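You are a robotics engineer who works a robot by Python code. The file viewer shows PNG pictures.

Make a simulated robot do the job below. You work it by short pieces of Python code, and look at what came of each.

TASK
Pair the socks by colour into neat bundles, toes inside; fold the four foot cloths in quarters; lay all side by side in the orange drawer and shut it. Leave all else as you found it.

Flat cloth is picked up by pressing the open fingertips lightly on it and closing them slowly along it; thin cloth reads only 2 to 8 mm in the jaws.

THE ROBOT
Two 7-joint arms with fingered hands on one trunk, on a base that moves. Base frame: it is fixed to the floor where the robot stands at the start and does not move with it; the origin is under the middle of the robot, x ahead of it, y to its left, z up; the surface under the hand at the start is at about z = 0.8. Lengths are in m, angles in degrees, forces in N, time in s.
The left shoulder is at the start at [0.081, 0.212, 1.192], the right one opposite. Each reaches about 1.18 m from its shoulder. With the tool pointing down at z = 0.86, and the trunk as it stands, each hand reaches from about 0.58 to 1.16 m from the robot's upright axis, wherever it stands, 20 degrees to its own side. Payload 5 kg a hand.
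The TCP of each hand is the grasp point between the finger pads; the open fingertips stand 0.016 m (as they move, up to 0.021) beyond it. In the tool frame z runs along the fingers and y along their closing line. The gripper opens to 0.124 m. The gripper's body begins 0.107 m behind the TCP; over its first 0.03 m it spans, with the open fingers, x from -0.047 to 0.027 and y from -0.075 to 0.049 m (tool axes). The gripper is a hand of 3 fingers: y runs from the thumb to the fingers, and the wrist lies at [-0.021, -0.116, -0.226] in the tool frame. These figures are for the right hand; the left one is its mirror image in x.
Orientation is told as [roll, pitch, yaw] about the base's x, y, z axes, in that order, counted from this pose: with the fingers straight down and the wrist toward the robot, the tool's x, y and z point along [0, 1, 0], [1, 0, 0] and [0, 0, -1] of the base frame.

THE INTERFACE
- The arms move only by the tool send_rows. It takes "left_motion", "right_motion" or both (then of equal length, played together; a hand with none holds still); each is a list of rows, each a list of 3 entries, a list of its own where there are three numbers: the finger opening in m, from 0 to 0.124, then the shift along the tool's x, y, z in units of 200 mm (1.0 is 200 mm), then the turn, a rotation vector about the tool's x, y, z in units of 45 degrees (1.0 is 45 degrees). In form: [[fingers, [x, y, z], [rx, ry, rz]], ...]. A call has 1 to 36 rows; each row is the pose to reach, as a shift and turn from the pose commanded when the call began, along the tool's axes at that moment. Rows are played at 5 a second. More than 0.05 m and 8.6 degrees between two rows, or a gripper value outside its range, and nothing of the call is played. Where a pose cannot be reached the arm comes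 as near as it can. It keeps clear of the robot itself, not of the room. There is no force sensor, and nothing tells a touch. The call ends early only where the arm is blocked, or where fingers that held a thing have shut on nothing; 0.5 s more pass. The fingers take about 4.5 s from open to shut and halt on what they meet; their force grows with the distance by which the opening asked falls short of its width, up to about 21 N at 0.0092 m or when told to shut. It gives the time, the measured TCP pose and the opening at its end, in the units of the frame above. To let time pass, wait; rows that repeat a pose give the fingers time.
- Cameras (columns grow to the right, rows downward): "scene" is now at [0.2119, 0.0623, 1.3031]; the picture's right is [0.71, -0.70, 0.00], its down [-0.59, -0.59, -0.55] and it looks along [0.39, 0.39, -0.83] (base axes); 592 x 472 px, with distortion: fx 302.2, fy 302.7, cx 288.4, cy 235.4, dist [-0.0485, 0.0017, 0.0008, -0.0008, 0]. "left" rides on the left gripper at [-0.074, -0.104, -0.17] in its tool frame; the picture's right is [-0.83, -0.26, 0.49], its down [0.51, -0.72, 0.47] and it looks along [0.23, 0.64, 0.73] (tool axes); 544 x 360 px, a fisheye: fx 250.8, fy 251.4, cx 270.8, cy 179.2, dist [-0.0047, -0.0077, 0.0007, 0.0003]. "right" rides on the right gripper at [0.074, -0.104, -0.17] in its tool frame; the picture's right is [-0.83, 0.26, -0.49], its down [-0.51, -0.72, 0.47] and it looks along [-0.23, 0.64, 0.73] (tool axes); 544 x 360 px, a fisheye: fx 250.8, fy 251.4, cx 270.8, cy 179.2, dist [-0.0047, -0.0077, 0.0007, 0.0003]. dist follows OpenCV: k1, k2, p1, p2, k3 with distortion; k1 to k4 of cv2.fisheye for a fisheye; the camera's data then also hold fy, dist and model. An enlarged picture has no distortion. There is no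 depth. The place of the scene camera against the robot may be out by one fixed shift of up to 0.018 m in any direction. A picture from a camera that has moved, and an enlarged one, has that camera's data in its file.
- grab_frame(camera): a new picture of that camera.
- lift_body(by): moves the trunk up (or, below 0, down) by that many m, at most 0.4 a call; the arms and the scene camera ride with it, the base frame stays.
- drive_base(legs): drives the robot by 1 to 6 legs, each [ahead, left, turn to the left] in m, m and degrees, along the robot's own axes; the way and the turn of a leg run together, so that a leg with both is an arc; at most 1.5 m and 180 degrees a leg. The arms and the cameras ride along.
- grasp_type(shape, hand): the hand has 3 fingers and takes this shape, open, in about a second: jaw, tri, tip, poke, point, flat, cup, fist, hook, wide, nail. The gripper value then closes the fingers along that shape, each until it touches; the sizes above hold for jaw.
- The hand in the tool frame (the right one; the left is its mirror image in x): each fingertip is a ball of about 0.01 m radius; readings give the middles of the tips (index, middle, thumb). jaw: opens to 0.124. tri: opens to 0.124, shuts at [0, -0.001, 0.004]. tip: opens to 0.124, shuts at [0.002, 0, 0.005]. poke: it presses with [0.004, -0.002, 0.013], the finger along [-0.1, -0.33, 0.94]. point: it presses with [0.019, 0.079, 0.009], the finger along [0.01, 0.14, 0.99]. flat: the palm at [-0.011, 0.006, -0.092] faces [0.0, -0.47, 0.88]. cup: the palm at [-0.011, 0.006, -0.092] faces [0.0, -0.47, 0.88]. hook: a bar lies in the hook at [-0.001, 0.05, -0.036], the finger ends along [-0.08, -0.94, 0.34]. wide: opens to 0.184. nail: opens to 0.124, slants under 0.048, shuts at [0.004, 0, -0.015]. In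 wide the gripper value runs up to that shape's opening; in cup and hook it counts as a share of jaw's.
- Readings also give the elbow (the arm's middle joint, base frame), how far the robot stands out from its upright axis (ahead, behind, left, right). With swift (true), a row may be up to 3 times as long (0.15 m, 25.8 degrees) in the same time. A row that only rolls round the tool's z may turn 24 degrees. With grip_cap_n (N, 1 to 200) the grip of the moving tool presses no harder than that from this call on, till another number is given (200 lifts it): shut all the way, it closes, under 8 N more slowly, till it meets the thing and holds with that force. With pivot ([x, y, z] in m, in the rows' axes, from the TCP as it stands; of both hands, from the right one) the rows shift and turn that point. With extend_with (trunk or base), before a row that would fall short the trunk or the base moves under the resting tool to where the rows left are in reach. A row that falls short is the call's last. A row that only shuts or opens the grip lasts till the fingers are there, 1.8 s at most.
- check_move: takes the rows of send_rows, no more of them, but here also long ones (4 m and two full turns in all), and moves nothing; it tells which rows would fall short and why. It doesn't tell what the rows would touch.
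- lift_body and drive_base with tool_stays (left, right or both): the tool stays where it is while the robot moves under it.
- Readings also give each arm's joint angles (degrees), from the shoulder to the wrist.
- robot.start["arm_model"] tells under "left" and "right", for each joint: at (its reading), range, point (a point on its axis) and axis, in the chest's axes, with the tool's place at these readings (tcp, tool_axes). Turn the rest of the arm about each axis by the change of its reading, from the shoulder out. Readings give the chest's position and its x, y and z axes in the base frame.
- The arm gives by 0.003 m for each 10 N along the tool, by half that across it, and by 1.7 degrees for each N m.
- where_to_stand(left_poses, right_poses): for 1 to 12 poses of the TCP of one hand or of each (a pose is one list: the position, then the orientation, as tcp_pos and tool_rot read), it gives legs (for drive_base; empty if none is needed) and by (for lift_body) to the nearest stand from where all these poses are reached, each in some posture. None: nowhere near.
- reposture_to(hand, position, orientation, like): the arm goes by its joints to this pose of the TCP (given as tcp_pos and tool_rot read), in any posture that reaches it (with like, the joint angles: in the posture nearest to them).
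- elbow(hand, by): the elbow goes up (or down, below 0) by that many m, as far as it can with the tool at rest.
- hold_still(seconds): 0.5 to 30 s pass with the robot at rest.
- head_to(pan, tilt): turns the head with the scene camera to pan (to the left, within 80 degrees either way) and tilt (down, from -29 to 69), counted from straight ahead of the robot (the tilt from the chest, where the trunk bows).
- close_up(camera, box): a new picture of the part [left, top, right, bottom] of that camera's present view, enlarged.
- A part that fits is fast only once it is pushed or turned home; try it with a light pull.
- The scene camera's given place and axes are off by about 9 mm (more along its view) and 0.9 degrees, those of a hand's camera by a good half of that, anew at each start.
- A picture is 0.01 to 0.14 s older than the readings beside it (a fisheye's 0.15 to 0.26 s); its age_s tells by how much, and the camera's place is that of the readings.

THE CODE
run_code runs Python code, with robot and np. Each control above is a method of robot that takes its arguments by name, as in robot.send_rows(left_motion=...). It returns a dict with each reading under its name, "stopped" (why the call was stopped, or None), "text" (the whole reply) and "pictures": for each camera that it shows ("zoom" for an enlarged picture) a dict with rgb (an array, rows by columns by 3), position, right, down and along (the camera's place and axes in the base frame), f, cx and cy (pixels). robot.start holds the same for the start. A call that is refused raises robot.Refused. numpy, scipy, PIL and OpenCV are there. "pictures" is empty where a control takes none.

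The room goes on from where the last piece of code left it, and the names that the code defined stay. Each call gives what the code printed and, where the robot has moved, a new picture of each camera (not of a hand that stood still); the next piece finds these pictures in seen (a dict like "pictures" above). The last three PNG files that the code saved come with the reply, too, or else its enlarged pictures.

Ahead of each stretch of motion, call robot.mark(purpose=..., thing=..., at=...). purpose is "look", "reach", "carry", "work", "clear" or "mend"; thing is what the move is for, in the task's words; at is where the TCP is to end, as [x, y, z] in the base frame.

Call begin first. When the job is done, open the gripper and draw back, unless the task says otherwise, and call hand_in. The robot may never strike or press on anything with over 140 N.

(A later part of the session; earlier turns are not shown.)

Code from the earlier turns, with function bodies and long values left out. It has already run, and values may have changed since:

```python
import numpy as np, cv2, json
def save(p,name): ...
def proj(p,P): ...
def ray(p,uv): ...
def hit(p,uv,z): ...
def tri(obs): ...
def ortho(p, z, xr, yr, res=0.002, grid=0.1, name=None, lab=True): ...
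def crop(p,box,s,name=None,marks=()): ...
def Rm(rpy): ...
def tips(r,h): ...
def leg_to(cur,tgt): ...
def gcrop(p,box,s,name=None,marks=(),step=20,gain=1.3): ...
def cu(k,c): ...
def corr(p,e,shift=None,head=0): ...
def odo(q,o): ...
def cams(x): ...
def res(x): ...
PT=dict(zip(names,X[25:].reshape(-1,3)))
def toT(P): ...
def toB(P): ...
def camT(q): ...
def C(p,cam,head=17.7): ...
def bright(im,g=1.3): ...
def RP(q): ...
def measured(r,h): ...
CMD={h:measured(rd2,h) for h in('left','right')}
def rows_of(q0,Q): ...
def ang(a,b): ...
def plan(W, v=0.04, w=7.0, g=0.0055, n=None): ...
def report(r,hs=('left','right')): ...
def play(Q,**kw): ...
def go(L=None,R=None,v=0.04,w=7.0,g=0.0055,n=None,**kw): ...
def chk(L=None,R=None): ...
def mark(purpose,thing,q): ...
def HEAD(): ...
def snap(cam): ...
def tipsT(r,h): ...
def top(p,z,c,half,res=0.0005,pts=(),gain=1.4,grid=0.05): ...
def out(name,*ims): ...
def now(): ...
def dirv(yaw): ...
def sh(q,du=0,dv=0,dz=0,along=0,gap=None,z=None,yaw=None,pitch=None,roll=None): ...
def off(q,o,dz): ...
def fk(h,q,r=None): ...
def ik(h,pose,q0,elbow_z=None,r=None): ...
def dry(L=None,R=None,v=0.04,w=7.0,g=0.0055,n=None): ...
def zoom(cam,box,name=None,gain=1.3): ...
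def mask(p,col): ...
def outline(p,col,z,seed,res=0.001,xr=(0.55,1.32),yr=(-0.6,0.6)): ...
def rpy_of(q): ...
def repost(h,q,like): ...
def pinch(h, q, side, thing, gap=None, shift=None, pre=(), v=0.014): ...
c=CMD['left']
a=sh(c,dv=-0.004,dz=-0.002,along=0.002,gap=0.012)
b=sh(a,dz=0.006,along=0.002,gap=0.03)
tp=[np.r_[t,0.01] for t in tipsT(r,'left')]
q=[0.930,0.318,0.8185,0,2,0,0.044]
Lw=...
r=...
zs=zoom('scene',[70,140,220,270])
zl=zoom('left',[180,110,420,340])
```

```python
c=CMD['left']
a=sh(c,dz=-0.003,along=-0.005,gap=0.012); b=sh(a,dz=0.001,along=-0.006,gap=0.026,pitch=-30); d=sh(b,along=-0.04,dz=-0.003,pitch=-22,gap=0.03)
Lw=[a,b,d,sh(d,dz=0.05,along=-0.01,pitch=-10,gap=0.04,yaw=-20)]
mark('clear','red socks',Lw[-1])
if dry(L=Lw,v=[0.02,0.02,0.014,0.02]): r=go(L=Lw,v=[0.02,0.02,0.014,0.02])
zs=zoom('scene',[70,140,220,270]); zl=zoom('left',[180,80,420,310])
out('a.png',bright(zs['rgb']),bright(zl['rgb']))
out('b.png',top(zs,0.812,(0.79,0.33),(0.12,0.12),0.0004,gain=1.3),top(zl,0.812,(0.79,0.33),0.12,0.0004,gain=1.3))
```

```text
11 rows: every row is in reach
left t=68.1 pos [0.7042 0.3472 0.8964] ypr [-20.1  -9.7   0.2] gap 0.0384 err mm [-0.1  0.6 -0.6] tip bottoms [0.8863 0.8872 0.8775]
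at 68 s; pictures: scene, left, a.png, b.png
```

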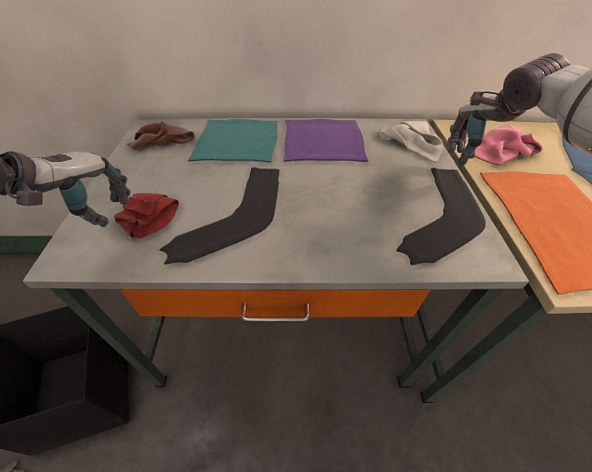

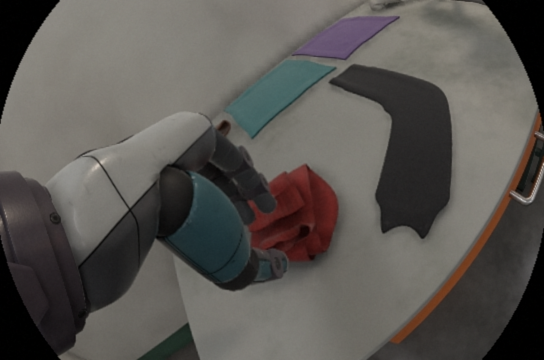

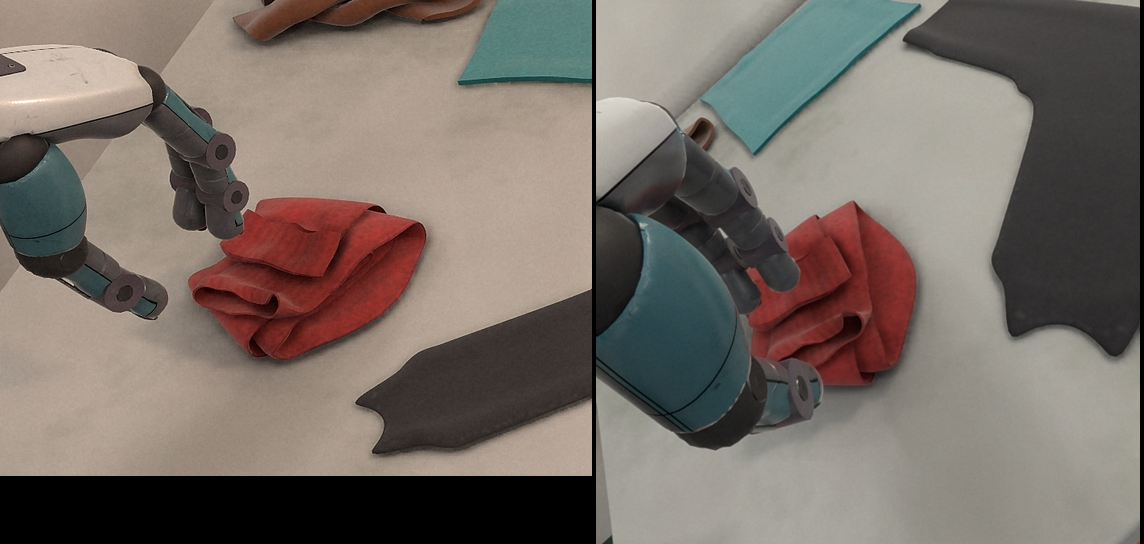

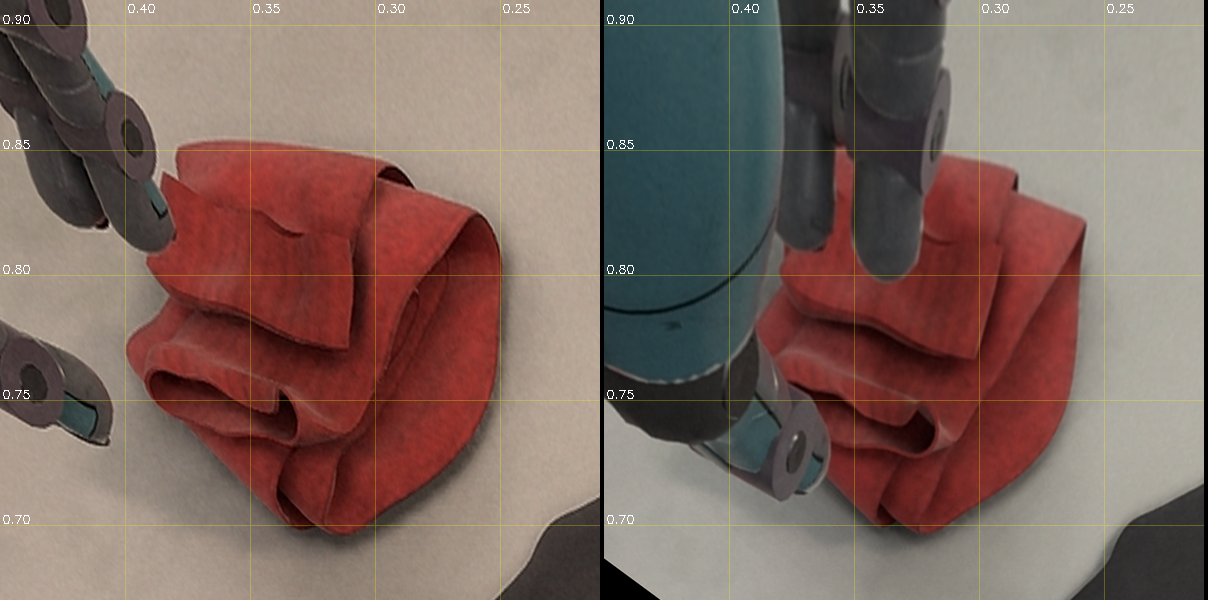

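```python
c=CMD['right']
Lw=[[0.69,0.20,0.90,-32,-5,0,0.036],[0.675,-0.15,0.88,-54,0,0,0.033],[0.661,-0.305,0.848,-60,0,0,0.033]]
Rw=[sh(c,gap=0.038),sh(c,du=0.004,dz=-0.01,gap=0.033),[0.933,-0.477,0.848,-5,0,0,0.033]]
mark('reach','black sock',Lw[-1])
if dry(Lw,Rw,v=0.045): r=go(Lw,Rw,v=0.045)
print(r['left_joint angles'],r['right_joint angles'])
V=now()
tp=[np.r_[t,0.01] for h in('left','right') for t in tipsT(r,h)]+[toT(PT[n]) for n in PT if n[0] in 'b']
out('a.png',top(V['left'],0.802,(0.68,-0.31),0.1,0.0004,pts=tp,gain=1.8),top(V['right'],0.802,(0.94,-0.47),0.1,0.0004,pts=tp,gain=1.8))
```

```text
15 rows: every row is in reach
left t=72.2 pos [ 0.6607 -0.3058  0.8481] ypr [-59.9   0.    0.2] gap 0.0346 err mm [-0.3 -0.8  0.1] tip bottoms [0.8326 0.8329 0.8344]
right t=72.2 pos [ 0.933  -0.4776  0.8471] ypr [-5.   0.2  0.1] gap 0.0334 err mm [-0.  -0.6 -0.9] tip bottoms [0.8318 0.8326 0.8338]
[86.1, 3.2, -64.2, 93.3, 44.6, -75.5, 14.7] [110.2, 53.6, -88.0, 70.2, 69.3, -48.4, 29.1]
at 72 s; pictures: scene, right, left, a.png
```

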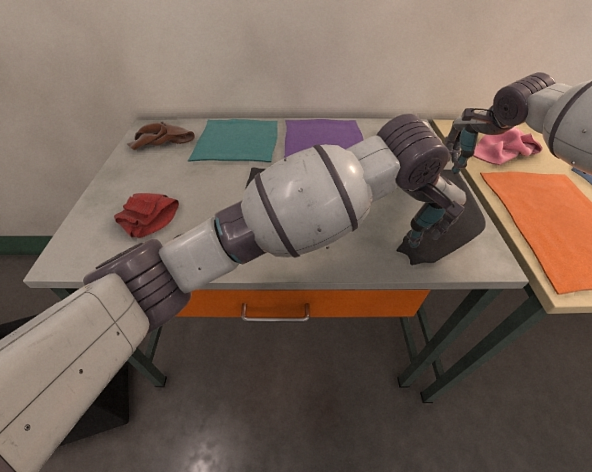

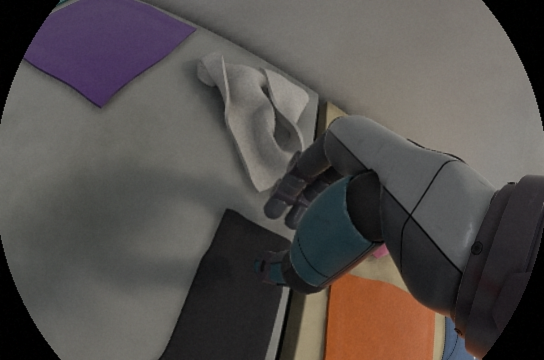

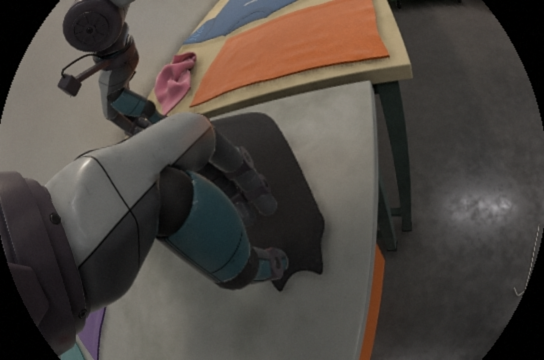

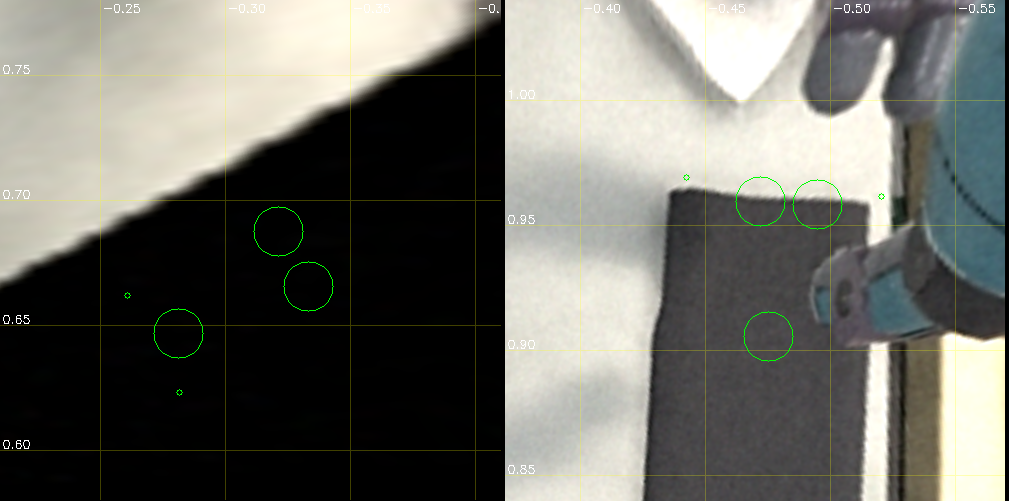

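```python
def now(cs=('scene','left','right')): return {k:snap(k) for k in cs}
V=now()
out('a.png',top(V['left'],0.80,(0.68,-0.31),0.1,0.0004,pts=tp,gain=1.5),top(V['right'],0.80,(0.94,-0.47),0.1,0.0004,pts=tp,gain=1.5))
```

```text
at 72 s; pictures: a.png
```

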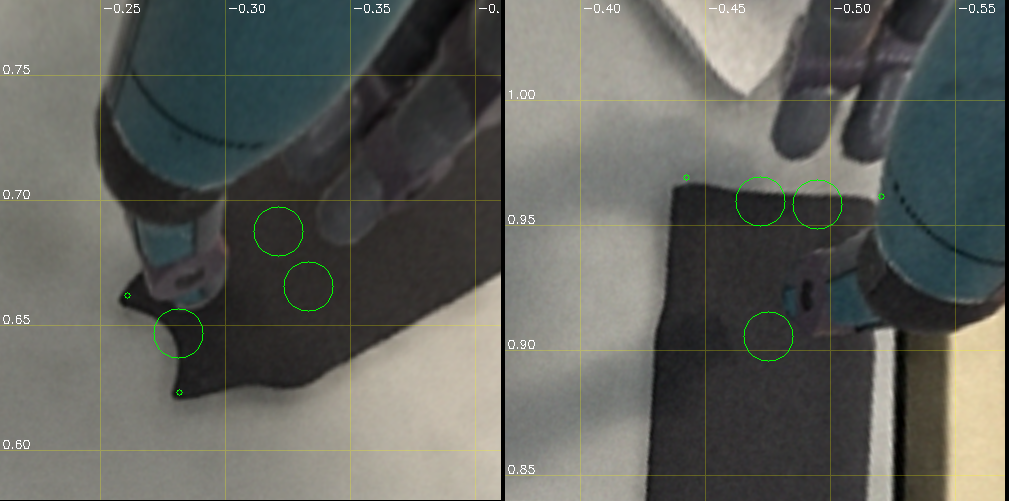

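```python
l0=np.array([0.660,-0.308,0.8172,-60,0,0,0.033]); r0=np.array([0.931,-0.476,0.8182,-5,0,0,0.033])
l1=sh(l0,along=0.010,gap=0); r1=sh(r0,along=-0.010,gap=0)
mark('reach','black sock',l1)
r=go(L=[sh(l0,dz=0.008),l0,l1,l1],R=[sh(r0,dz=0.008),r0,r1,r1],n=[2,2,7,2])
zl=zoom('left',[200,150,380,340]); zr=zoom('right',[180,150,360,340]); out('a.png',bright(zl['rgb'],1.6),bright(zr['rgb'],1.6))
```

```text
left t=76.2 pos [ 0.6646 -0.3172  0.8187] ypr [-59.9  -0.1   0.1] gap 0.0050 err mm [-0.4 -0.5  1.5] tip bottoms [0.8052 0.806  0.8096]
right t=76.2 pos [ 0.921  -0.4751  0.8197] ypr [-5.   0.1  0.2] gap 0.0043 err mm [0.  0.  1.5] tip bottoms [0.8066 0.8068 0.808 ]
at 76 s; pictures: scene, right, left, a.png
```

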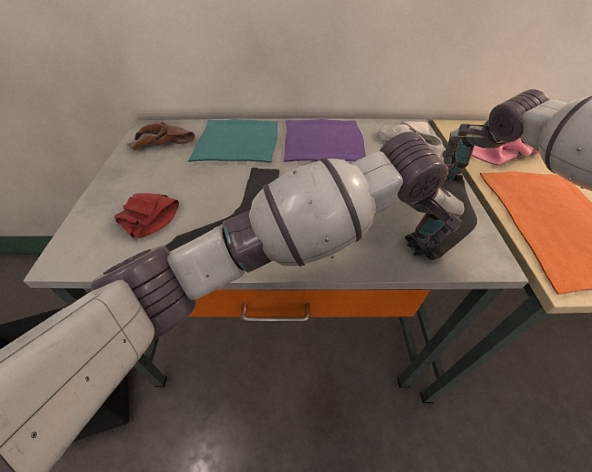

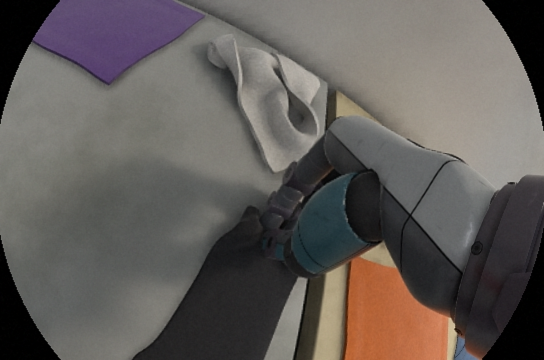

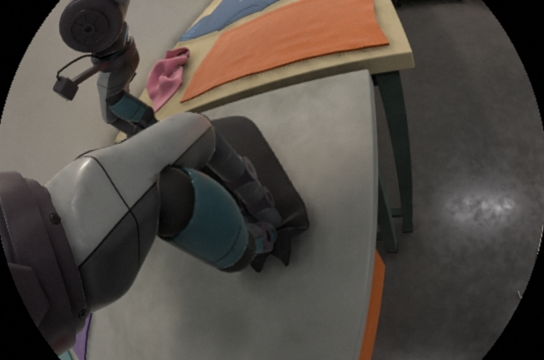

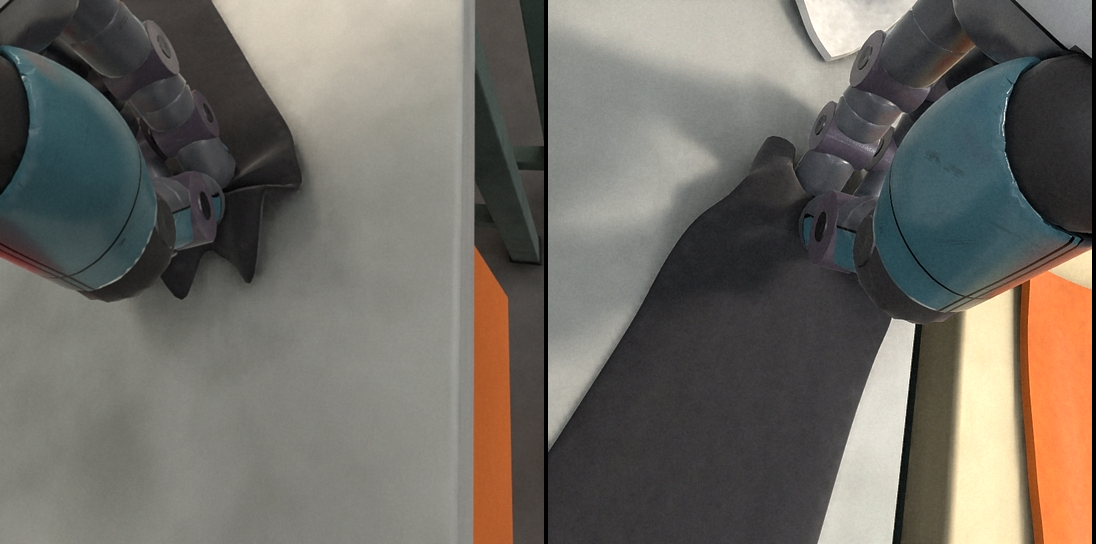

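```python
gl,gr=CMD['left'].copy(),CMD['right'].copy()
nout=np.array([-0.525,-0.851])
tl=sh(gl,0.011,0.526); tr=sh(gr,0.007,0.522)
pth=[(0.088,0.150),(0.083,0.122),(0.063,0.092),(0.032,0.055),(0.0,0.018)]
Lw=[sh(gl,0,0.0,0.05),sh(gl,-0.005,0.04,0.135),sh(gl,-0.02,0.2,0.16)]+[off(tl,o,d) for o,d in pth]
Rw=[sh(gr,0,0.0,0.05),sh(gr,-0.005,0.04,0.135),sh(gr,-0.02,0.2,0.16)]+[off(tr,o,d) for o,d in pth]
vv=[0.02,0.03,0.04,0.03,0.012,0.016,0.018,0.018]
mark('carry','black sock',Lw[-1])
if dry(Lw,Rw,v=vv): r=go(Lw,Rw,v=vv)
zs=zoom('scene',[140,140,320,285]); zl=zoom('left',[190,90,390,340]); zr=zoom('right',[140,160,340,360])
out('a.png',bright(zs['rgb'],1.6),bright(zl['rgb'],1.6),bright(zr['rgb'],1.6))
```

```text
29 rows: every row is in reach
!! time: 77.8
left_tcp_pos: [0.638, 0.158, 0.9339]
left_tool_rot: [0.1, 0.0, -42.2]
left_finger_gap: 0.0
left_shape: jaw
left_fingertips: [[-0.0098, 0.0082, 0.0049], [0.015, 0.0064, 0.0042], [0.0005, -0.0059, 0.0035]]
left_joint angles: [91.6, 3.2, -60.7, 96.3, 49.5, -81.7, 16.4]
left_elbow: [0.3421, 0.5861, 0.9739]
right_tcp_pos: [0.9302, 0.0838, 0.9335]
right_tool_rot: [0.1, 0.2, 12.7]
right_finger_gap: 0.0043
right_shape: jaw
right_fingertips: [[0.0084, 0.01, 0.0031], [-0.0151, 0.0083, 0.0031], [0.0003, -0.0066, 0.0017]]
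right_joint angles: [116.4, 55.9, -87.2, 77.4, 69.3, -56.3, 32.2]
right_elbow: [0.4561, -0.2121, 1.1709]
left joints allow a turn about the tool's z of: [170.0, -140.0]
righ
STOPPED stopped in row 5 (left hand): the held thing left the tool; the commanded pose is now the measured one
time: 77.8
left_tcp_pos: [0.638, 0.158, 0.9339]
left_tool_rot: [0.1, 0.0, -42.2]
left_finger_gap: 0.0
left_shape: jaw
left_fingertips: [[-0.0098, 0.0082, 0.0049], [0.015, 0.0064, 0.0042], [0.0005, -0.0059, 0.0035]]
left_joint angles: [91.6, 3.2, -60.7, 96.3, 49.5, -81.7, 16.4]
left_elbow: [0.3421, 0.5861, 0.9739]
right_tcp_pos: [0.9302, 0.0838, 0.9335]
right_tool_rot: [0.1, 0.2, 12.7]
right_finger_gap: 0.0043
right_shape: jaw
right_fingertips: [[0.0084, 0.01, 0.0031], [-0.0151, 0.0083, 0.0031], 
left t=77.8 pos [ 0.6625 -0.294   0.9339] ypr [-59.9   0.    0.1] gap 0.0000 err mm [ -13.5 -503.4   98.7] tip bottoms [0.919  0.9197 0.9204]
right t=77.8 pos [ 0.9183 -0.4536  0.9335] ypr [-5.   0.2  0.1] gap 0.0043 err mm [  -9.8 -500.4   97.3] tip bottoms [0.9204 0.9203 0.9218]
Traceback (most recent call last):
  File "code38", line 10, in <module>
    if dry(Lw,Rw,v=vv): r=go(Lw,Rw,v=vv)
                          ~~^^^^^^^^^^^^
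  File "code10", line 54, in go
    return play(plan(W,v,w,g,n),**kw)
  File "code10", line 50, in play
    raise RuntimeError('stopped')
RuntimeError: stopped
at 78 s; pictures: scene, right, left
```

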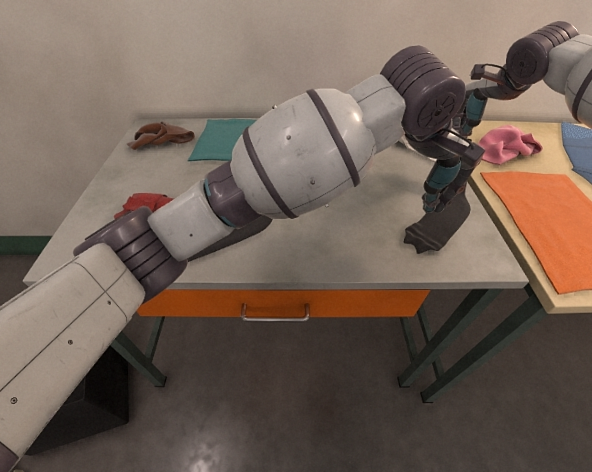

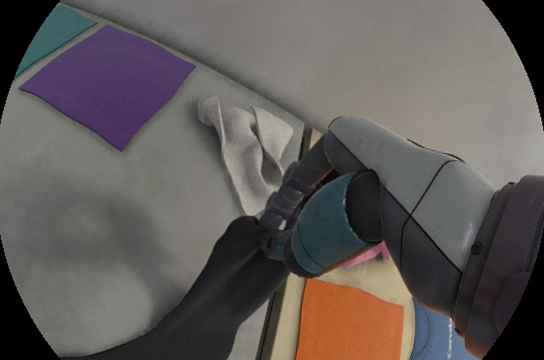

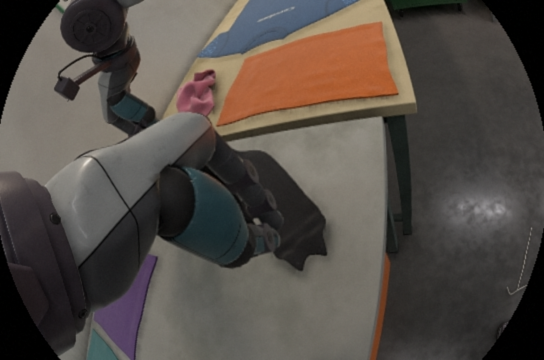

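```python
CMD['left'][6]=0; CMD['right'][6]=0
zs=zoom('scene',[370,130,520,280]); zl=zoom('left',[200,130,380,310])
out('a.png',bright(zs['rgb'],1.6),bright(zl['rgb'],1.6))
out('b.png',top(zs,0.801,(0.72,-0.39),0.13,0.0005,gain=1.6,pts=[toT(PT[n]) for n in PT if n[0] in 'b']),top(zl,0.801,(0.72,-0.39),0.13,0.0005,gain=1.6))
```

```text
at 78 s; pictures: a.png, b.png
```

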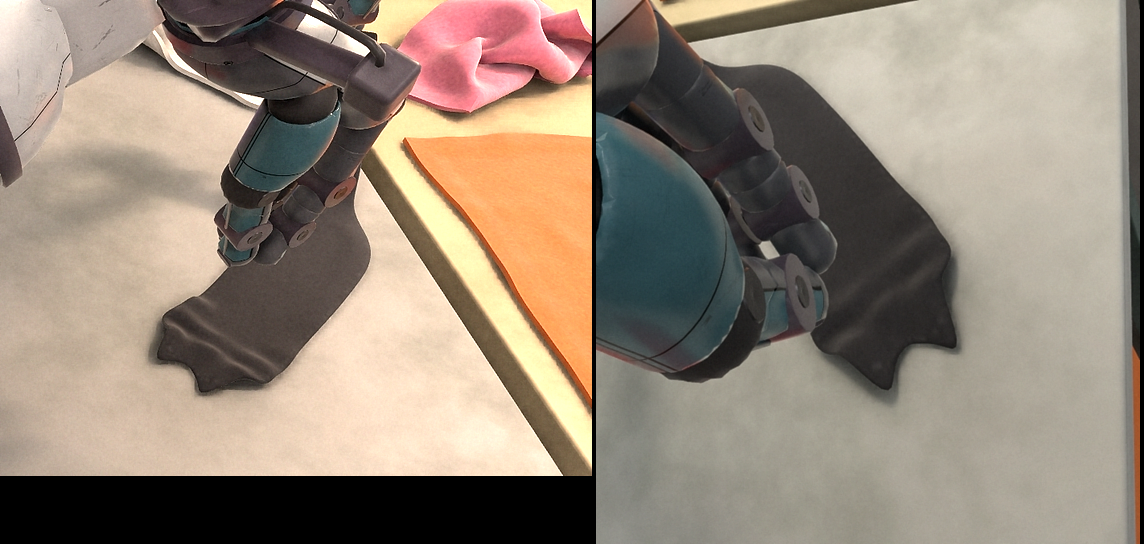

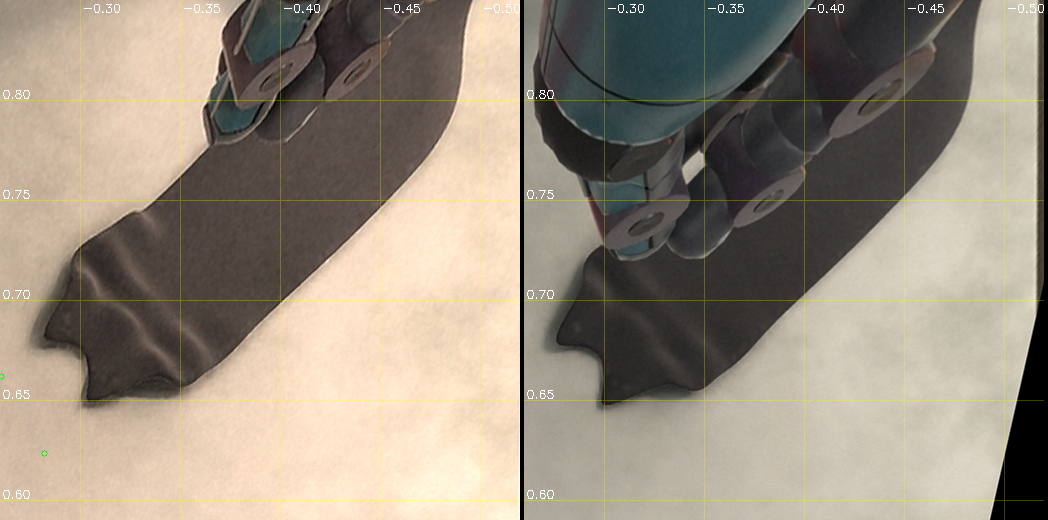

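```python
q=np.array([0.697,-0.325,0.8168,-47,0,0,0.047])
q1=sh(q,along=0.017,gap=0); mark('mend','black sock',q1)
r=go(L=[sh(q,dz=0.03,gap=0.04),q,q1,q1],n=[7,3,10,2])
zl=zoom('left',[200,150,380,340],'a.png',1.6)
```

```text
left t=83.3 pos [ 0.7081 -0.337   0.8179] ypr [-47.2   0.1   0. ] gap 0.0082 err mm [-0.5  0.4  1.1] tip bottoms [0.8051 0.8049 0.8089]
at 83 s; pictures: scene, left, a.png
```

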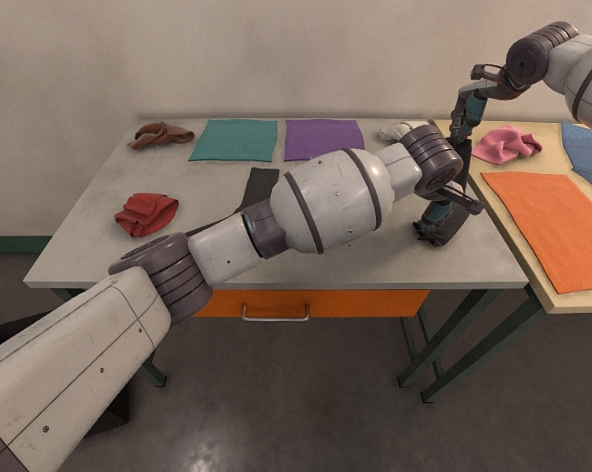

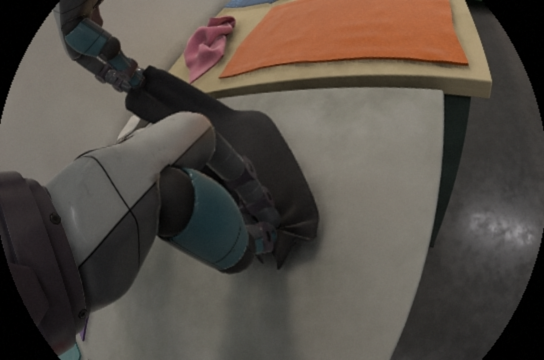

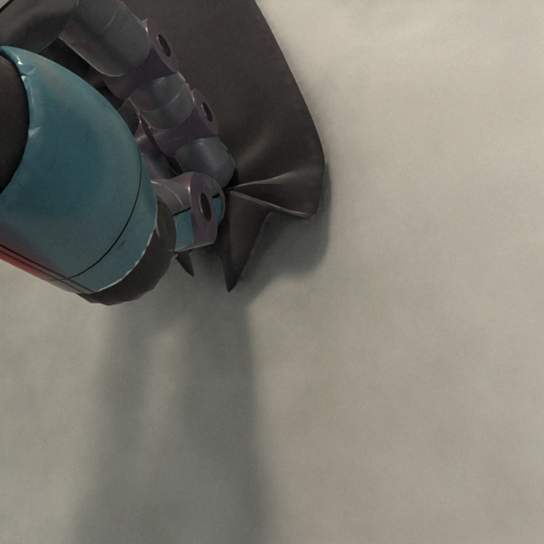

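```python
tl=np.array([0.6856,0.1926,0.8172,-60,0,0,0])
c=CMD['left']; cr=CMD['right']
pth=[(0.088,0.150),(0.083,0.122),(0.063,0.092),(0.032,0.055),(0.0,0.018)]
sl=[0.004,0.004,0.003,0.002,0]
ch=np.array([0.851,-0.525])
Lw=[sh(c,-0.005,0.005,0.05,yaw=-50),[0.685,-0.29,0.945,-57,0,0,0],[0.665,-0.13,0.977,-60,0,0,0]]+[sh(off(tl,o,d),*(ch*s)) for (o,d),s in zip(pth,sl)]
Rw=[sh(cr,0,0.002,0.005),[0.916,-0.43,0.955,-5,0,0,0],[0.90,-0.272,0.978,-5,0,0,0]]+[sh(off(tr,o,d),*(-ch*s)) for (o,d),s in zip(pth,sl)]
vv=[0.018,0.028,0.038,0.03,0.012,0.016,0.018,0.018]
mark('carry','black sock',Lw[-1])
if dry(Lw,Rw,v=vv): r=go(Lw,Rw,v=vv)
zs=zoom('scene',[140,140,320,285]); zl=zoom('left',[190,90,390,340]); zr=zoom('right',[140,160,340,360])
out('a.png',bright(zs['rgb'],1.6),bright(zl['rgb'],1.6),bright(zr['rgb'],1.6))
```

```text
29 rows: every row is in reach
left t=90.5 pos [0.6851 0.1941 0.8353] ypr [-59.9   0.    0.1] gap 0.0046 err mm [-0.5  1.5  0.1] tip bottoms [0.8215 0.822  0.8255]
right t=90.5 pos [0.9279 0.0499 0.837 ] ypr [-5.  -0.2  0.1] gap 0.0043 err mm [-0.1  3.1  0.8] tip bottoms [0.8239 0.8239 0.8253]
at 91 s; pictures: scene, right, left, a.png
```

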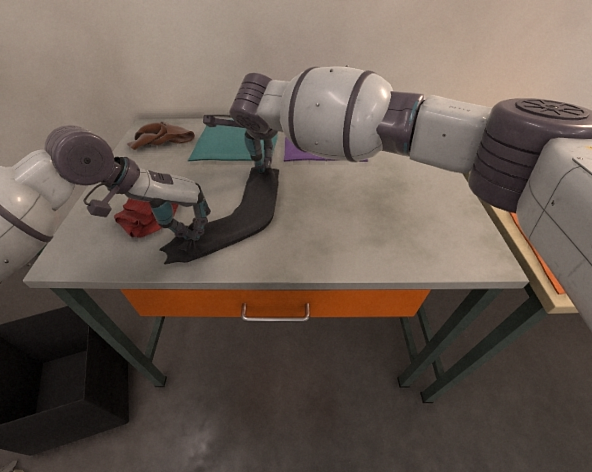

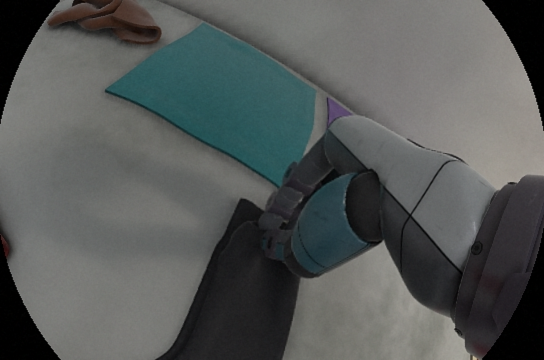

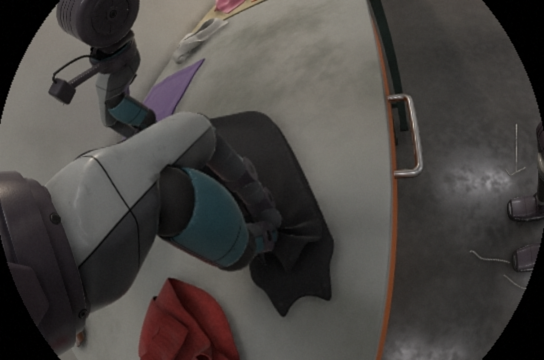

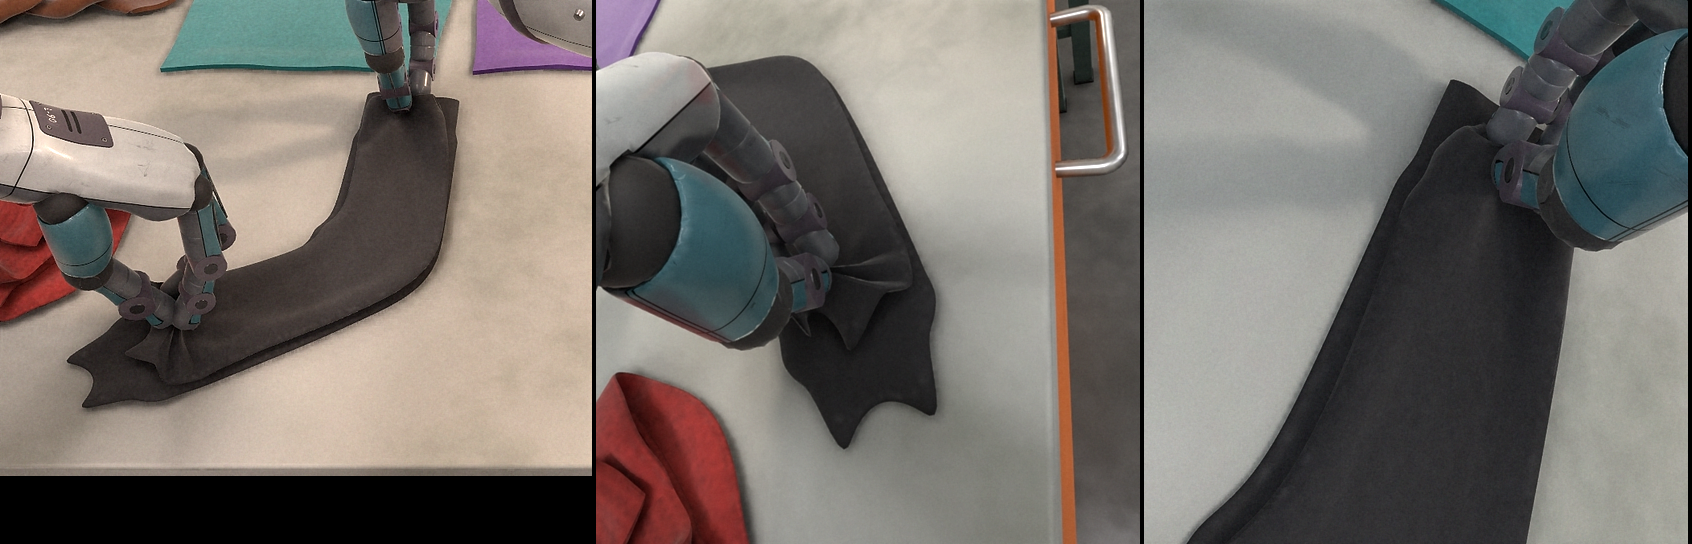

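```python
l0=sh(tl,dz=0.003,along=-0.003,dv=-0.002); r0=sh(tr,dz=0.003,along=0.004,dv=-0.003)
l1=sh(l0,along=-0.021,gap=0.046); r1=sh(r0,along=0.016,gap=0.036)
l2=sh(l1,dz=0.035); r2=sh(r1,dz=0.045)
mark('clear','black sock',l2)
r=go(L=[l0,l1,l2],R=[r0,r1,r2],n=[2,9,2.5])
Rw=[sh(r2,dv=-0.05,dz=0.03,gap=0.04),[0.94,-0.26,0.91,8,0,0,0.046]]
mark('clear','black sock',Rw[-1]); r2_=go(R=Rw,v=0.045)
zs=zoom('scene',[140,140,320,285]); zl=zoom('left',[190,110,390,330])
tp=[np.r_[t,0.01] for t in tipsT(r,'left')]
out('a.png',top(zl,0.803,(0.70,0.18),0.11,0.0004,pts=tp,gain=1.9),top(zs,0.803,(0.81,0.13),(0.21,0.17),0.0006,pts=tp,gain=1.9))
```

```text
left t=93.8 pos [0.6731 0.2127 0.8557] ypr [-59.9   0.    0.1] gap 0.0473 err mm [-0.5  1.3  0.5] tip bottoms [0.8409 0.8407 0.8423]
right t=93.8 pos [0.9477 0.0453 0.8674] ypr [-5.  -0.2  0.2] gap 0.0379 err mm [-0.2  3.2  1.2] tip bottoms [0.8525 0.8519 0.8539]
right t=96.3 pos [ 0.9396 -0.2588  0.9111] ypr [ 7.9 -0.1 -0.2] gap 0.0456 err mm [-0.4  1.2  1.1] tip bottoms [0.896  0.8962 0.8978]
at 96 s; pictures: scene, right, left, a.png
```

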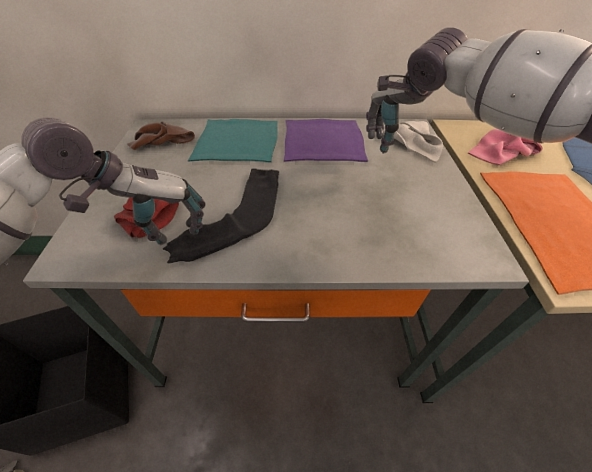

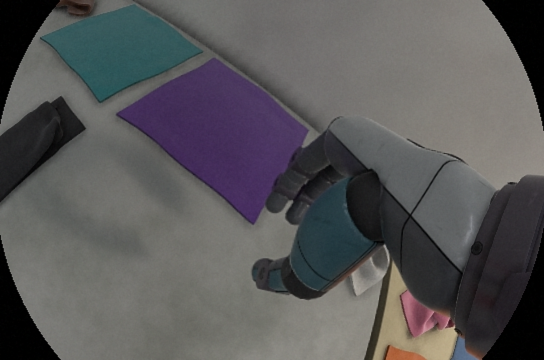

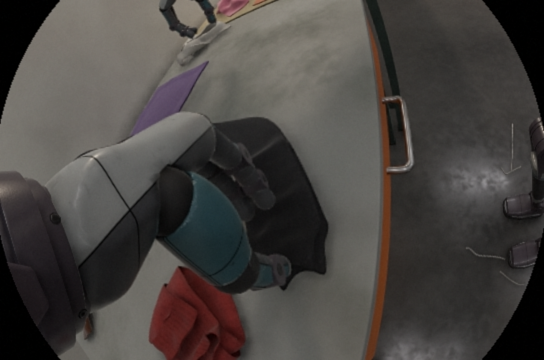

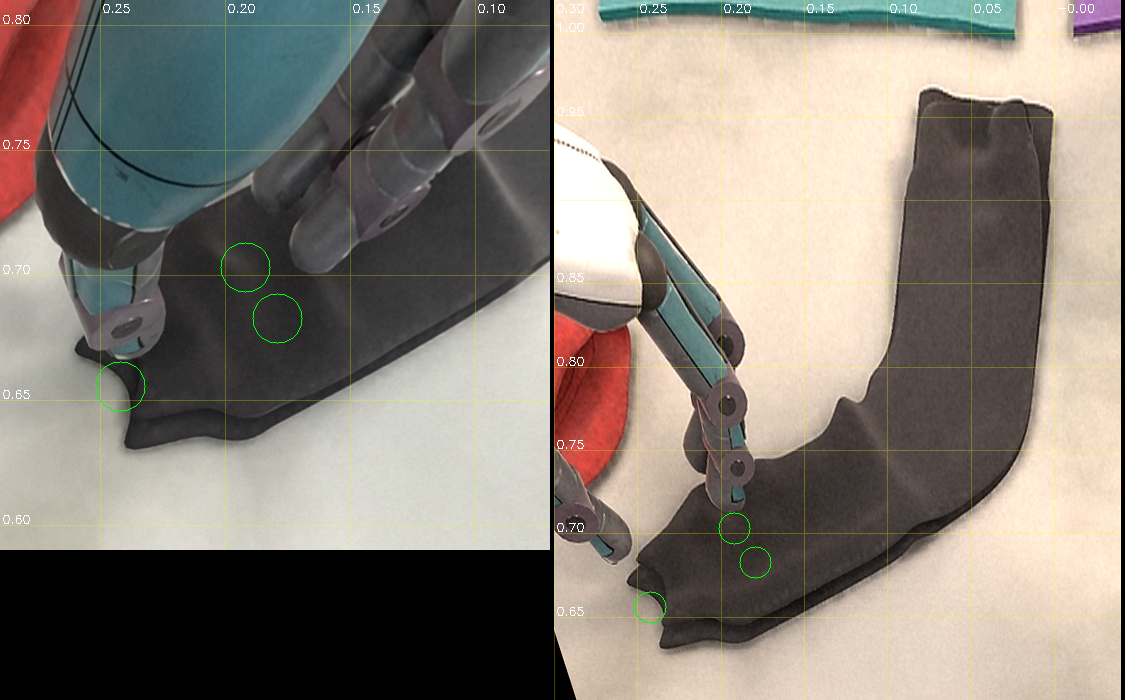

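```python
q=[0.6725,0.210,0.8175,-61,-2,0,0.048]
r=pinch('left',q,+1,'black socks',pre=[sh(q,dz=0.015)])
zl=zoom('left',[200,150,380,340],'a.png',1.8)
```

```text
left t=99.7 pos [0.681  0.196  0.8202] ypr [-61.   -2.3   0. ] gap 0.0077 err mm [-0.2  1.8  2.7] tip bottoms [0.8076 0.8077 0.8096]
at 100 s; pictures: scene, left, a.png
```

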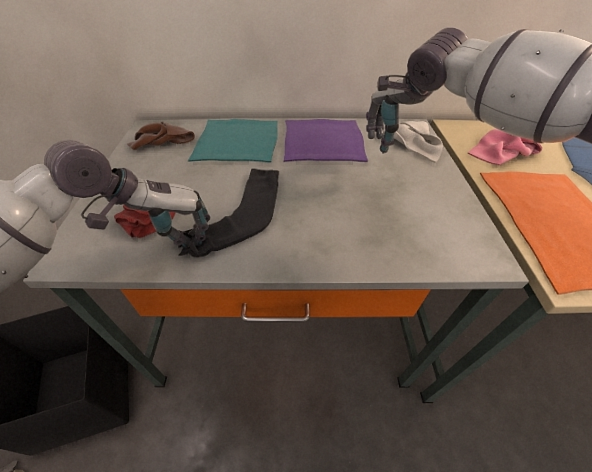

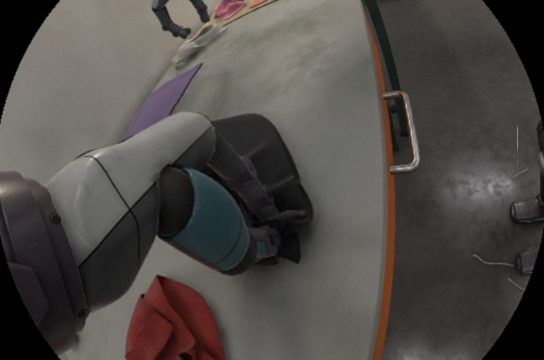

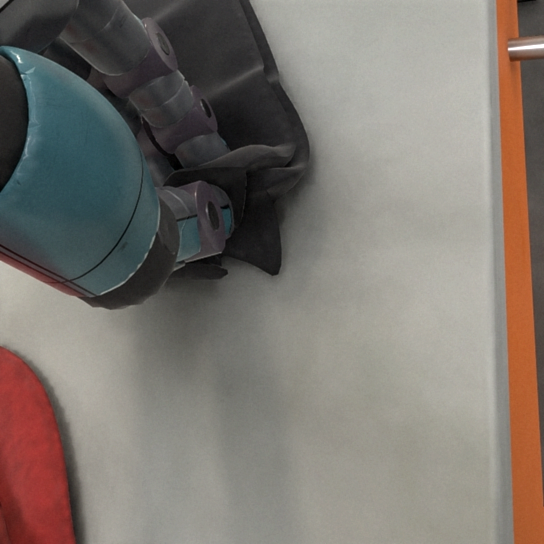

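```python
Lw=[[0.694,0.172,0.858,-58,8,0,0],[0.735,0.113,0.890,-50,22,0,0],[0.780,0.071,0.869,-42,35,0,0],[0.800,0.055,0.839,-38,40,0,0]]
mark('work','black socks',Lw[-1])
if dry(L=Lw,v=0.018,w=5): r=go(L=Lw,v=0.018,w=5)
print(r['left_joint angles'])
zs=zoom('scene',[170,140,320,270]); zl=zoom('left',[200,150,420,360])
out('a.png',bright(zs['rgb'],1.7),bright(zl['rgb'],1.7))
```

```text
13 rows: every row is in reach
left t=103.1 pos [0.8002 0.0569 0.8394] ypr [-37.9  40.1  -0.2] gap 0.0067 err mm [0.2 1.9 0.4] tip bottoms [0.8186 0.8218 0.8333]
[97.3, 16.8, -61.0, 68.4, 61.3, -103.6, 5.6]
at 103 s; pictures: scene, left, a.png
```

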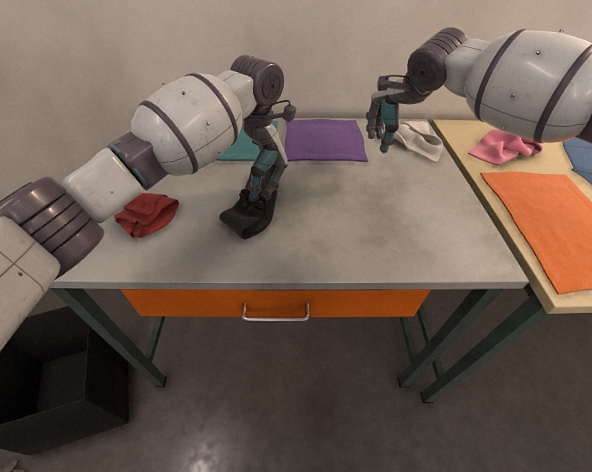

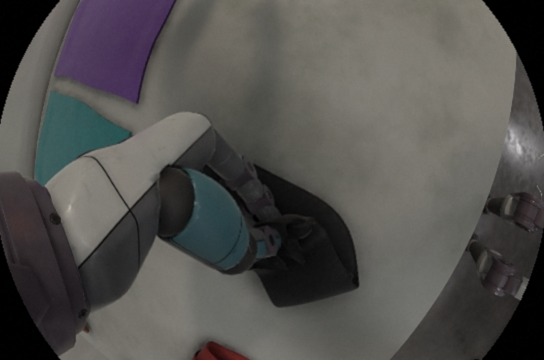

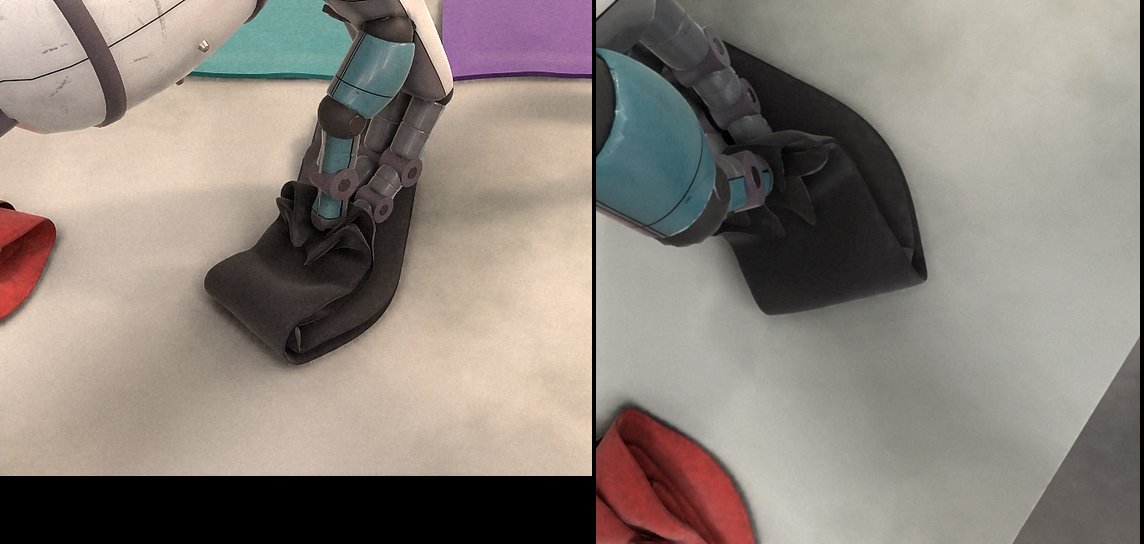

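```python
c=CMD['left']
a=sh(c,dv=-0.006,dz=-0.002,along=0.002,gap=0.012); b=sh(a,dz=0.006,along=0.002,gap=0.03)
Lw=[a,b,sh(b,dz=0.04,along=0.022,pitch=33,gap=0.038),[0.895,0.04,0.885,-14,10,0,0.044],[0.931,0.042,0.858,-6,2,0,0.044]]
mark('clear','black socks',Lw[-1])
if dry(L=Lw,v=[0.02,0.02,0.02,0.03,0.02]): r=go(L=Lw,v=[0.02,0.02,0.02,0.03,0.02])
zs=zoom('scene',[170,140,320,270]); zl=zoom('left',[200,150,420,360])
tp=[np.r_[t,0.01] for t in tipsT(r,'left')]
out('b.png',top(zs,0.808,(0.85,0.06),(0.16,0.12),0.0005,pts=tp,gain=1.8),top(zl,0.803,(0.9,0.05),0.12,0.0004,pts=tp,gain=1.8))
```

```text
15 rows: every row is in reach
left t=107.2 pos [0.9306 0.0435 0.8589] ypr [-6.1  1.8  0. ] gap 0.0434 err mm [-0.4  1.5  0.9] tip bottoms [0.8427 0.8436 0.847 ]
at 107 s; pictures: scene, left, b.png
```

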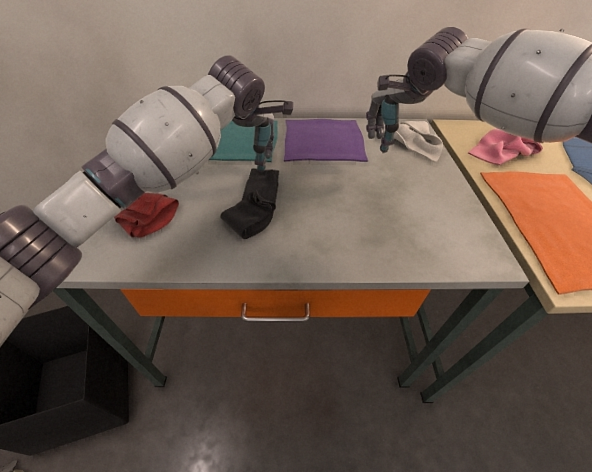

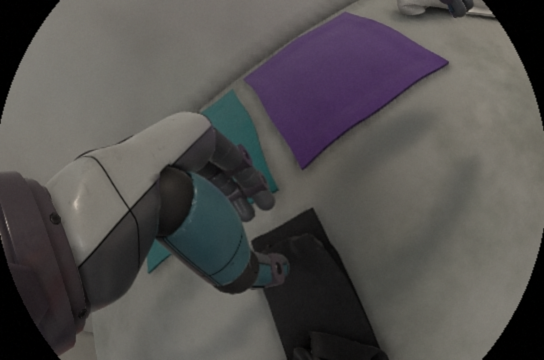

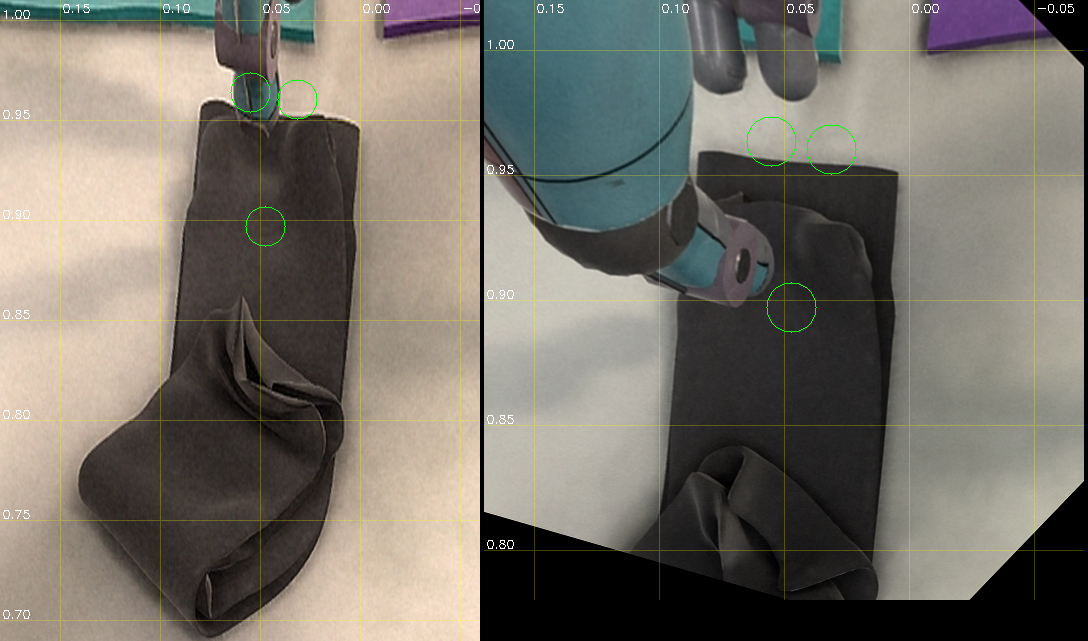

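```python
q=[0.919,0.042,0.8182,-6,2,0,0.044]
r=pinch('left',q,-1,'black socks',pre=[sh(q,dz=0.015)])
zl=zoom('left',[200,150,380,340],'a.png',1.8)
```

```text
left t=111.2 pos [0.9033 0.0452 0.8209] ypr [-6.1  1.7 -0.1] gap 0.0034 err mm [0.2 1.5 2.7] tip bottoms [0.8061 0.8069 0.8083]
at 111 s; pictures: scene, left, a.png
```

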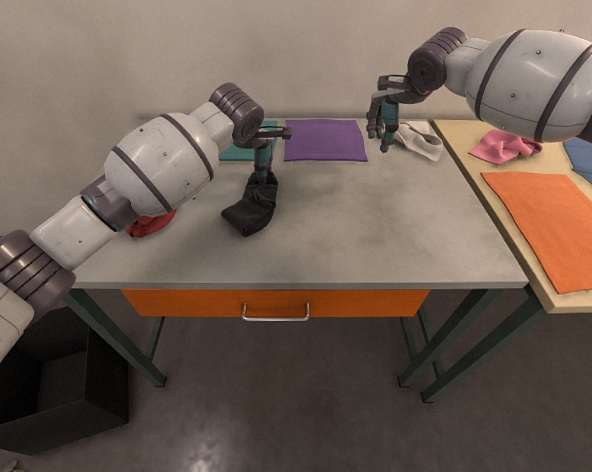

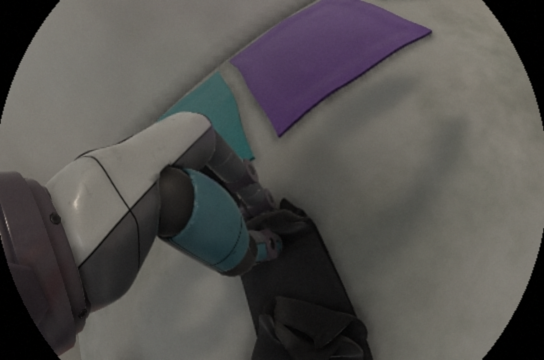

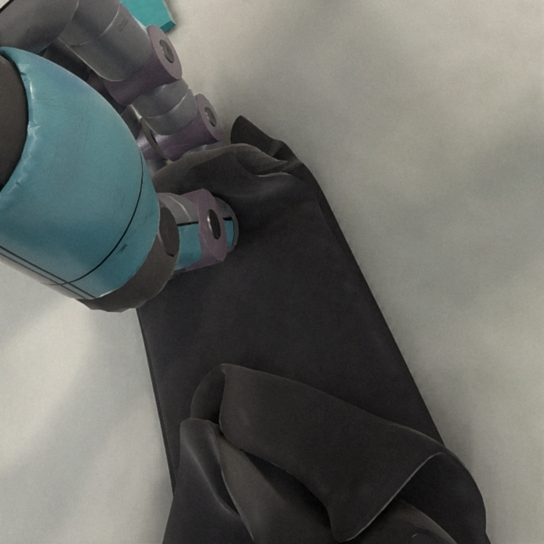

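```python
Lw=[[0.890,0.046,0.856,-8,-6,0,0],[0.842,0.053,0.885,-11,-18,0,0],[0.792,0.064,0.875,-15,-29,0,0],[0.760,0.072,0.852,-17,-35,0,0]]
mark('work','black socks',Lw[-1])
if dry(L=Lw,v=0.018,w=5): r=go(L=Lw,v=0.018,w=5)
zs=zoom('scene',[170,140,320,270]); zl=zoom('left',[180,110,420,340])
out('a.png',bright(zs['rgb'],1.7),bright(zl['rgb'],1.7))
```

```text
11 rows: every row is in reach
left t=114.0 pos [0.7592 0.073  0.853 ] ypr [-17.3 -34.9   0.2] gap 0.0029 err mm [-0.8  1.   1. ] tip bottoms [0.8439 0.8439 0.834 ]
at 115 s; pictures: scene, left, a.png
```

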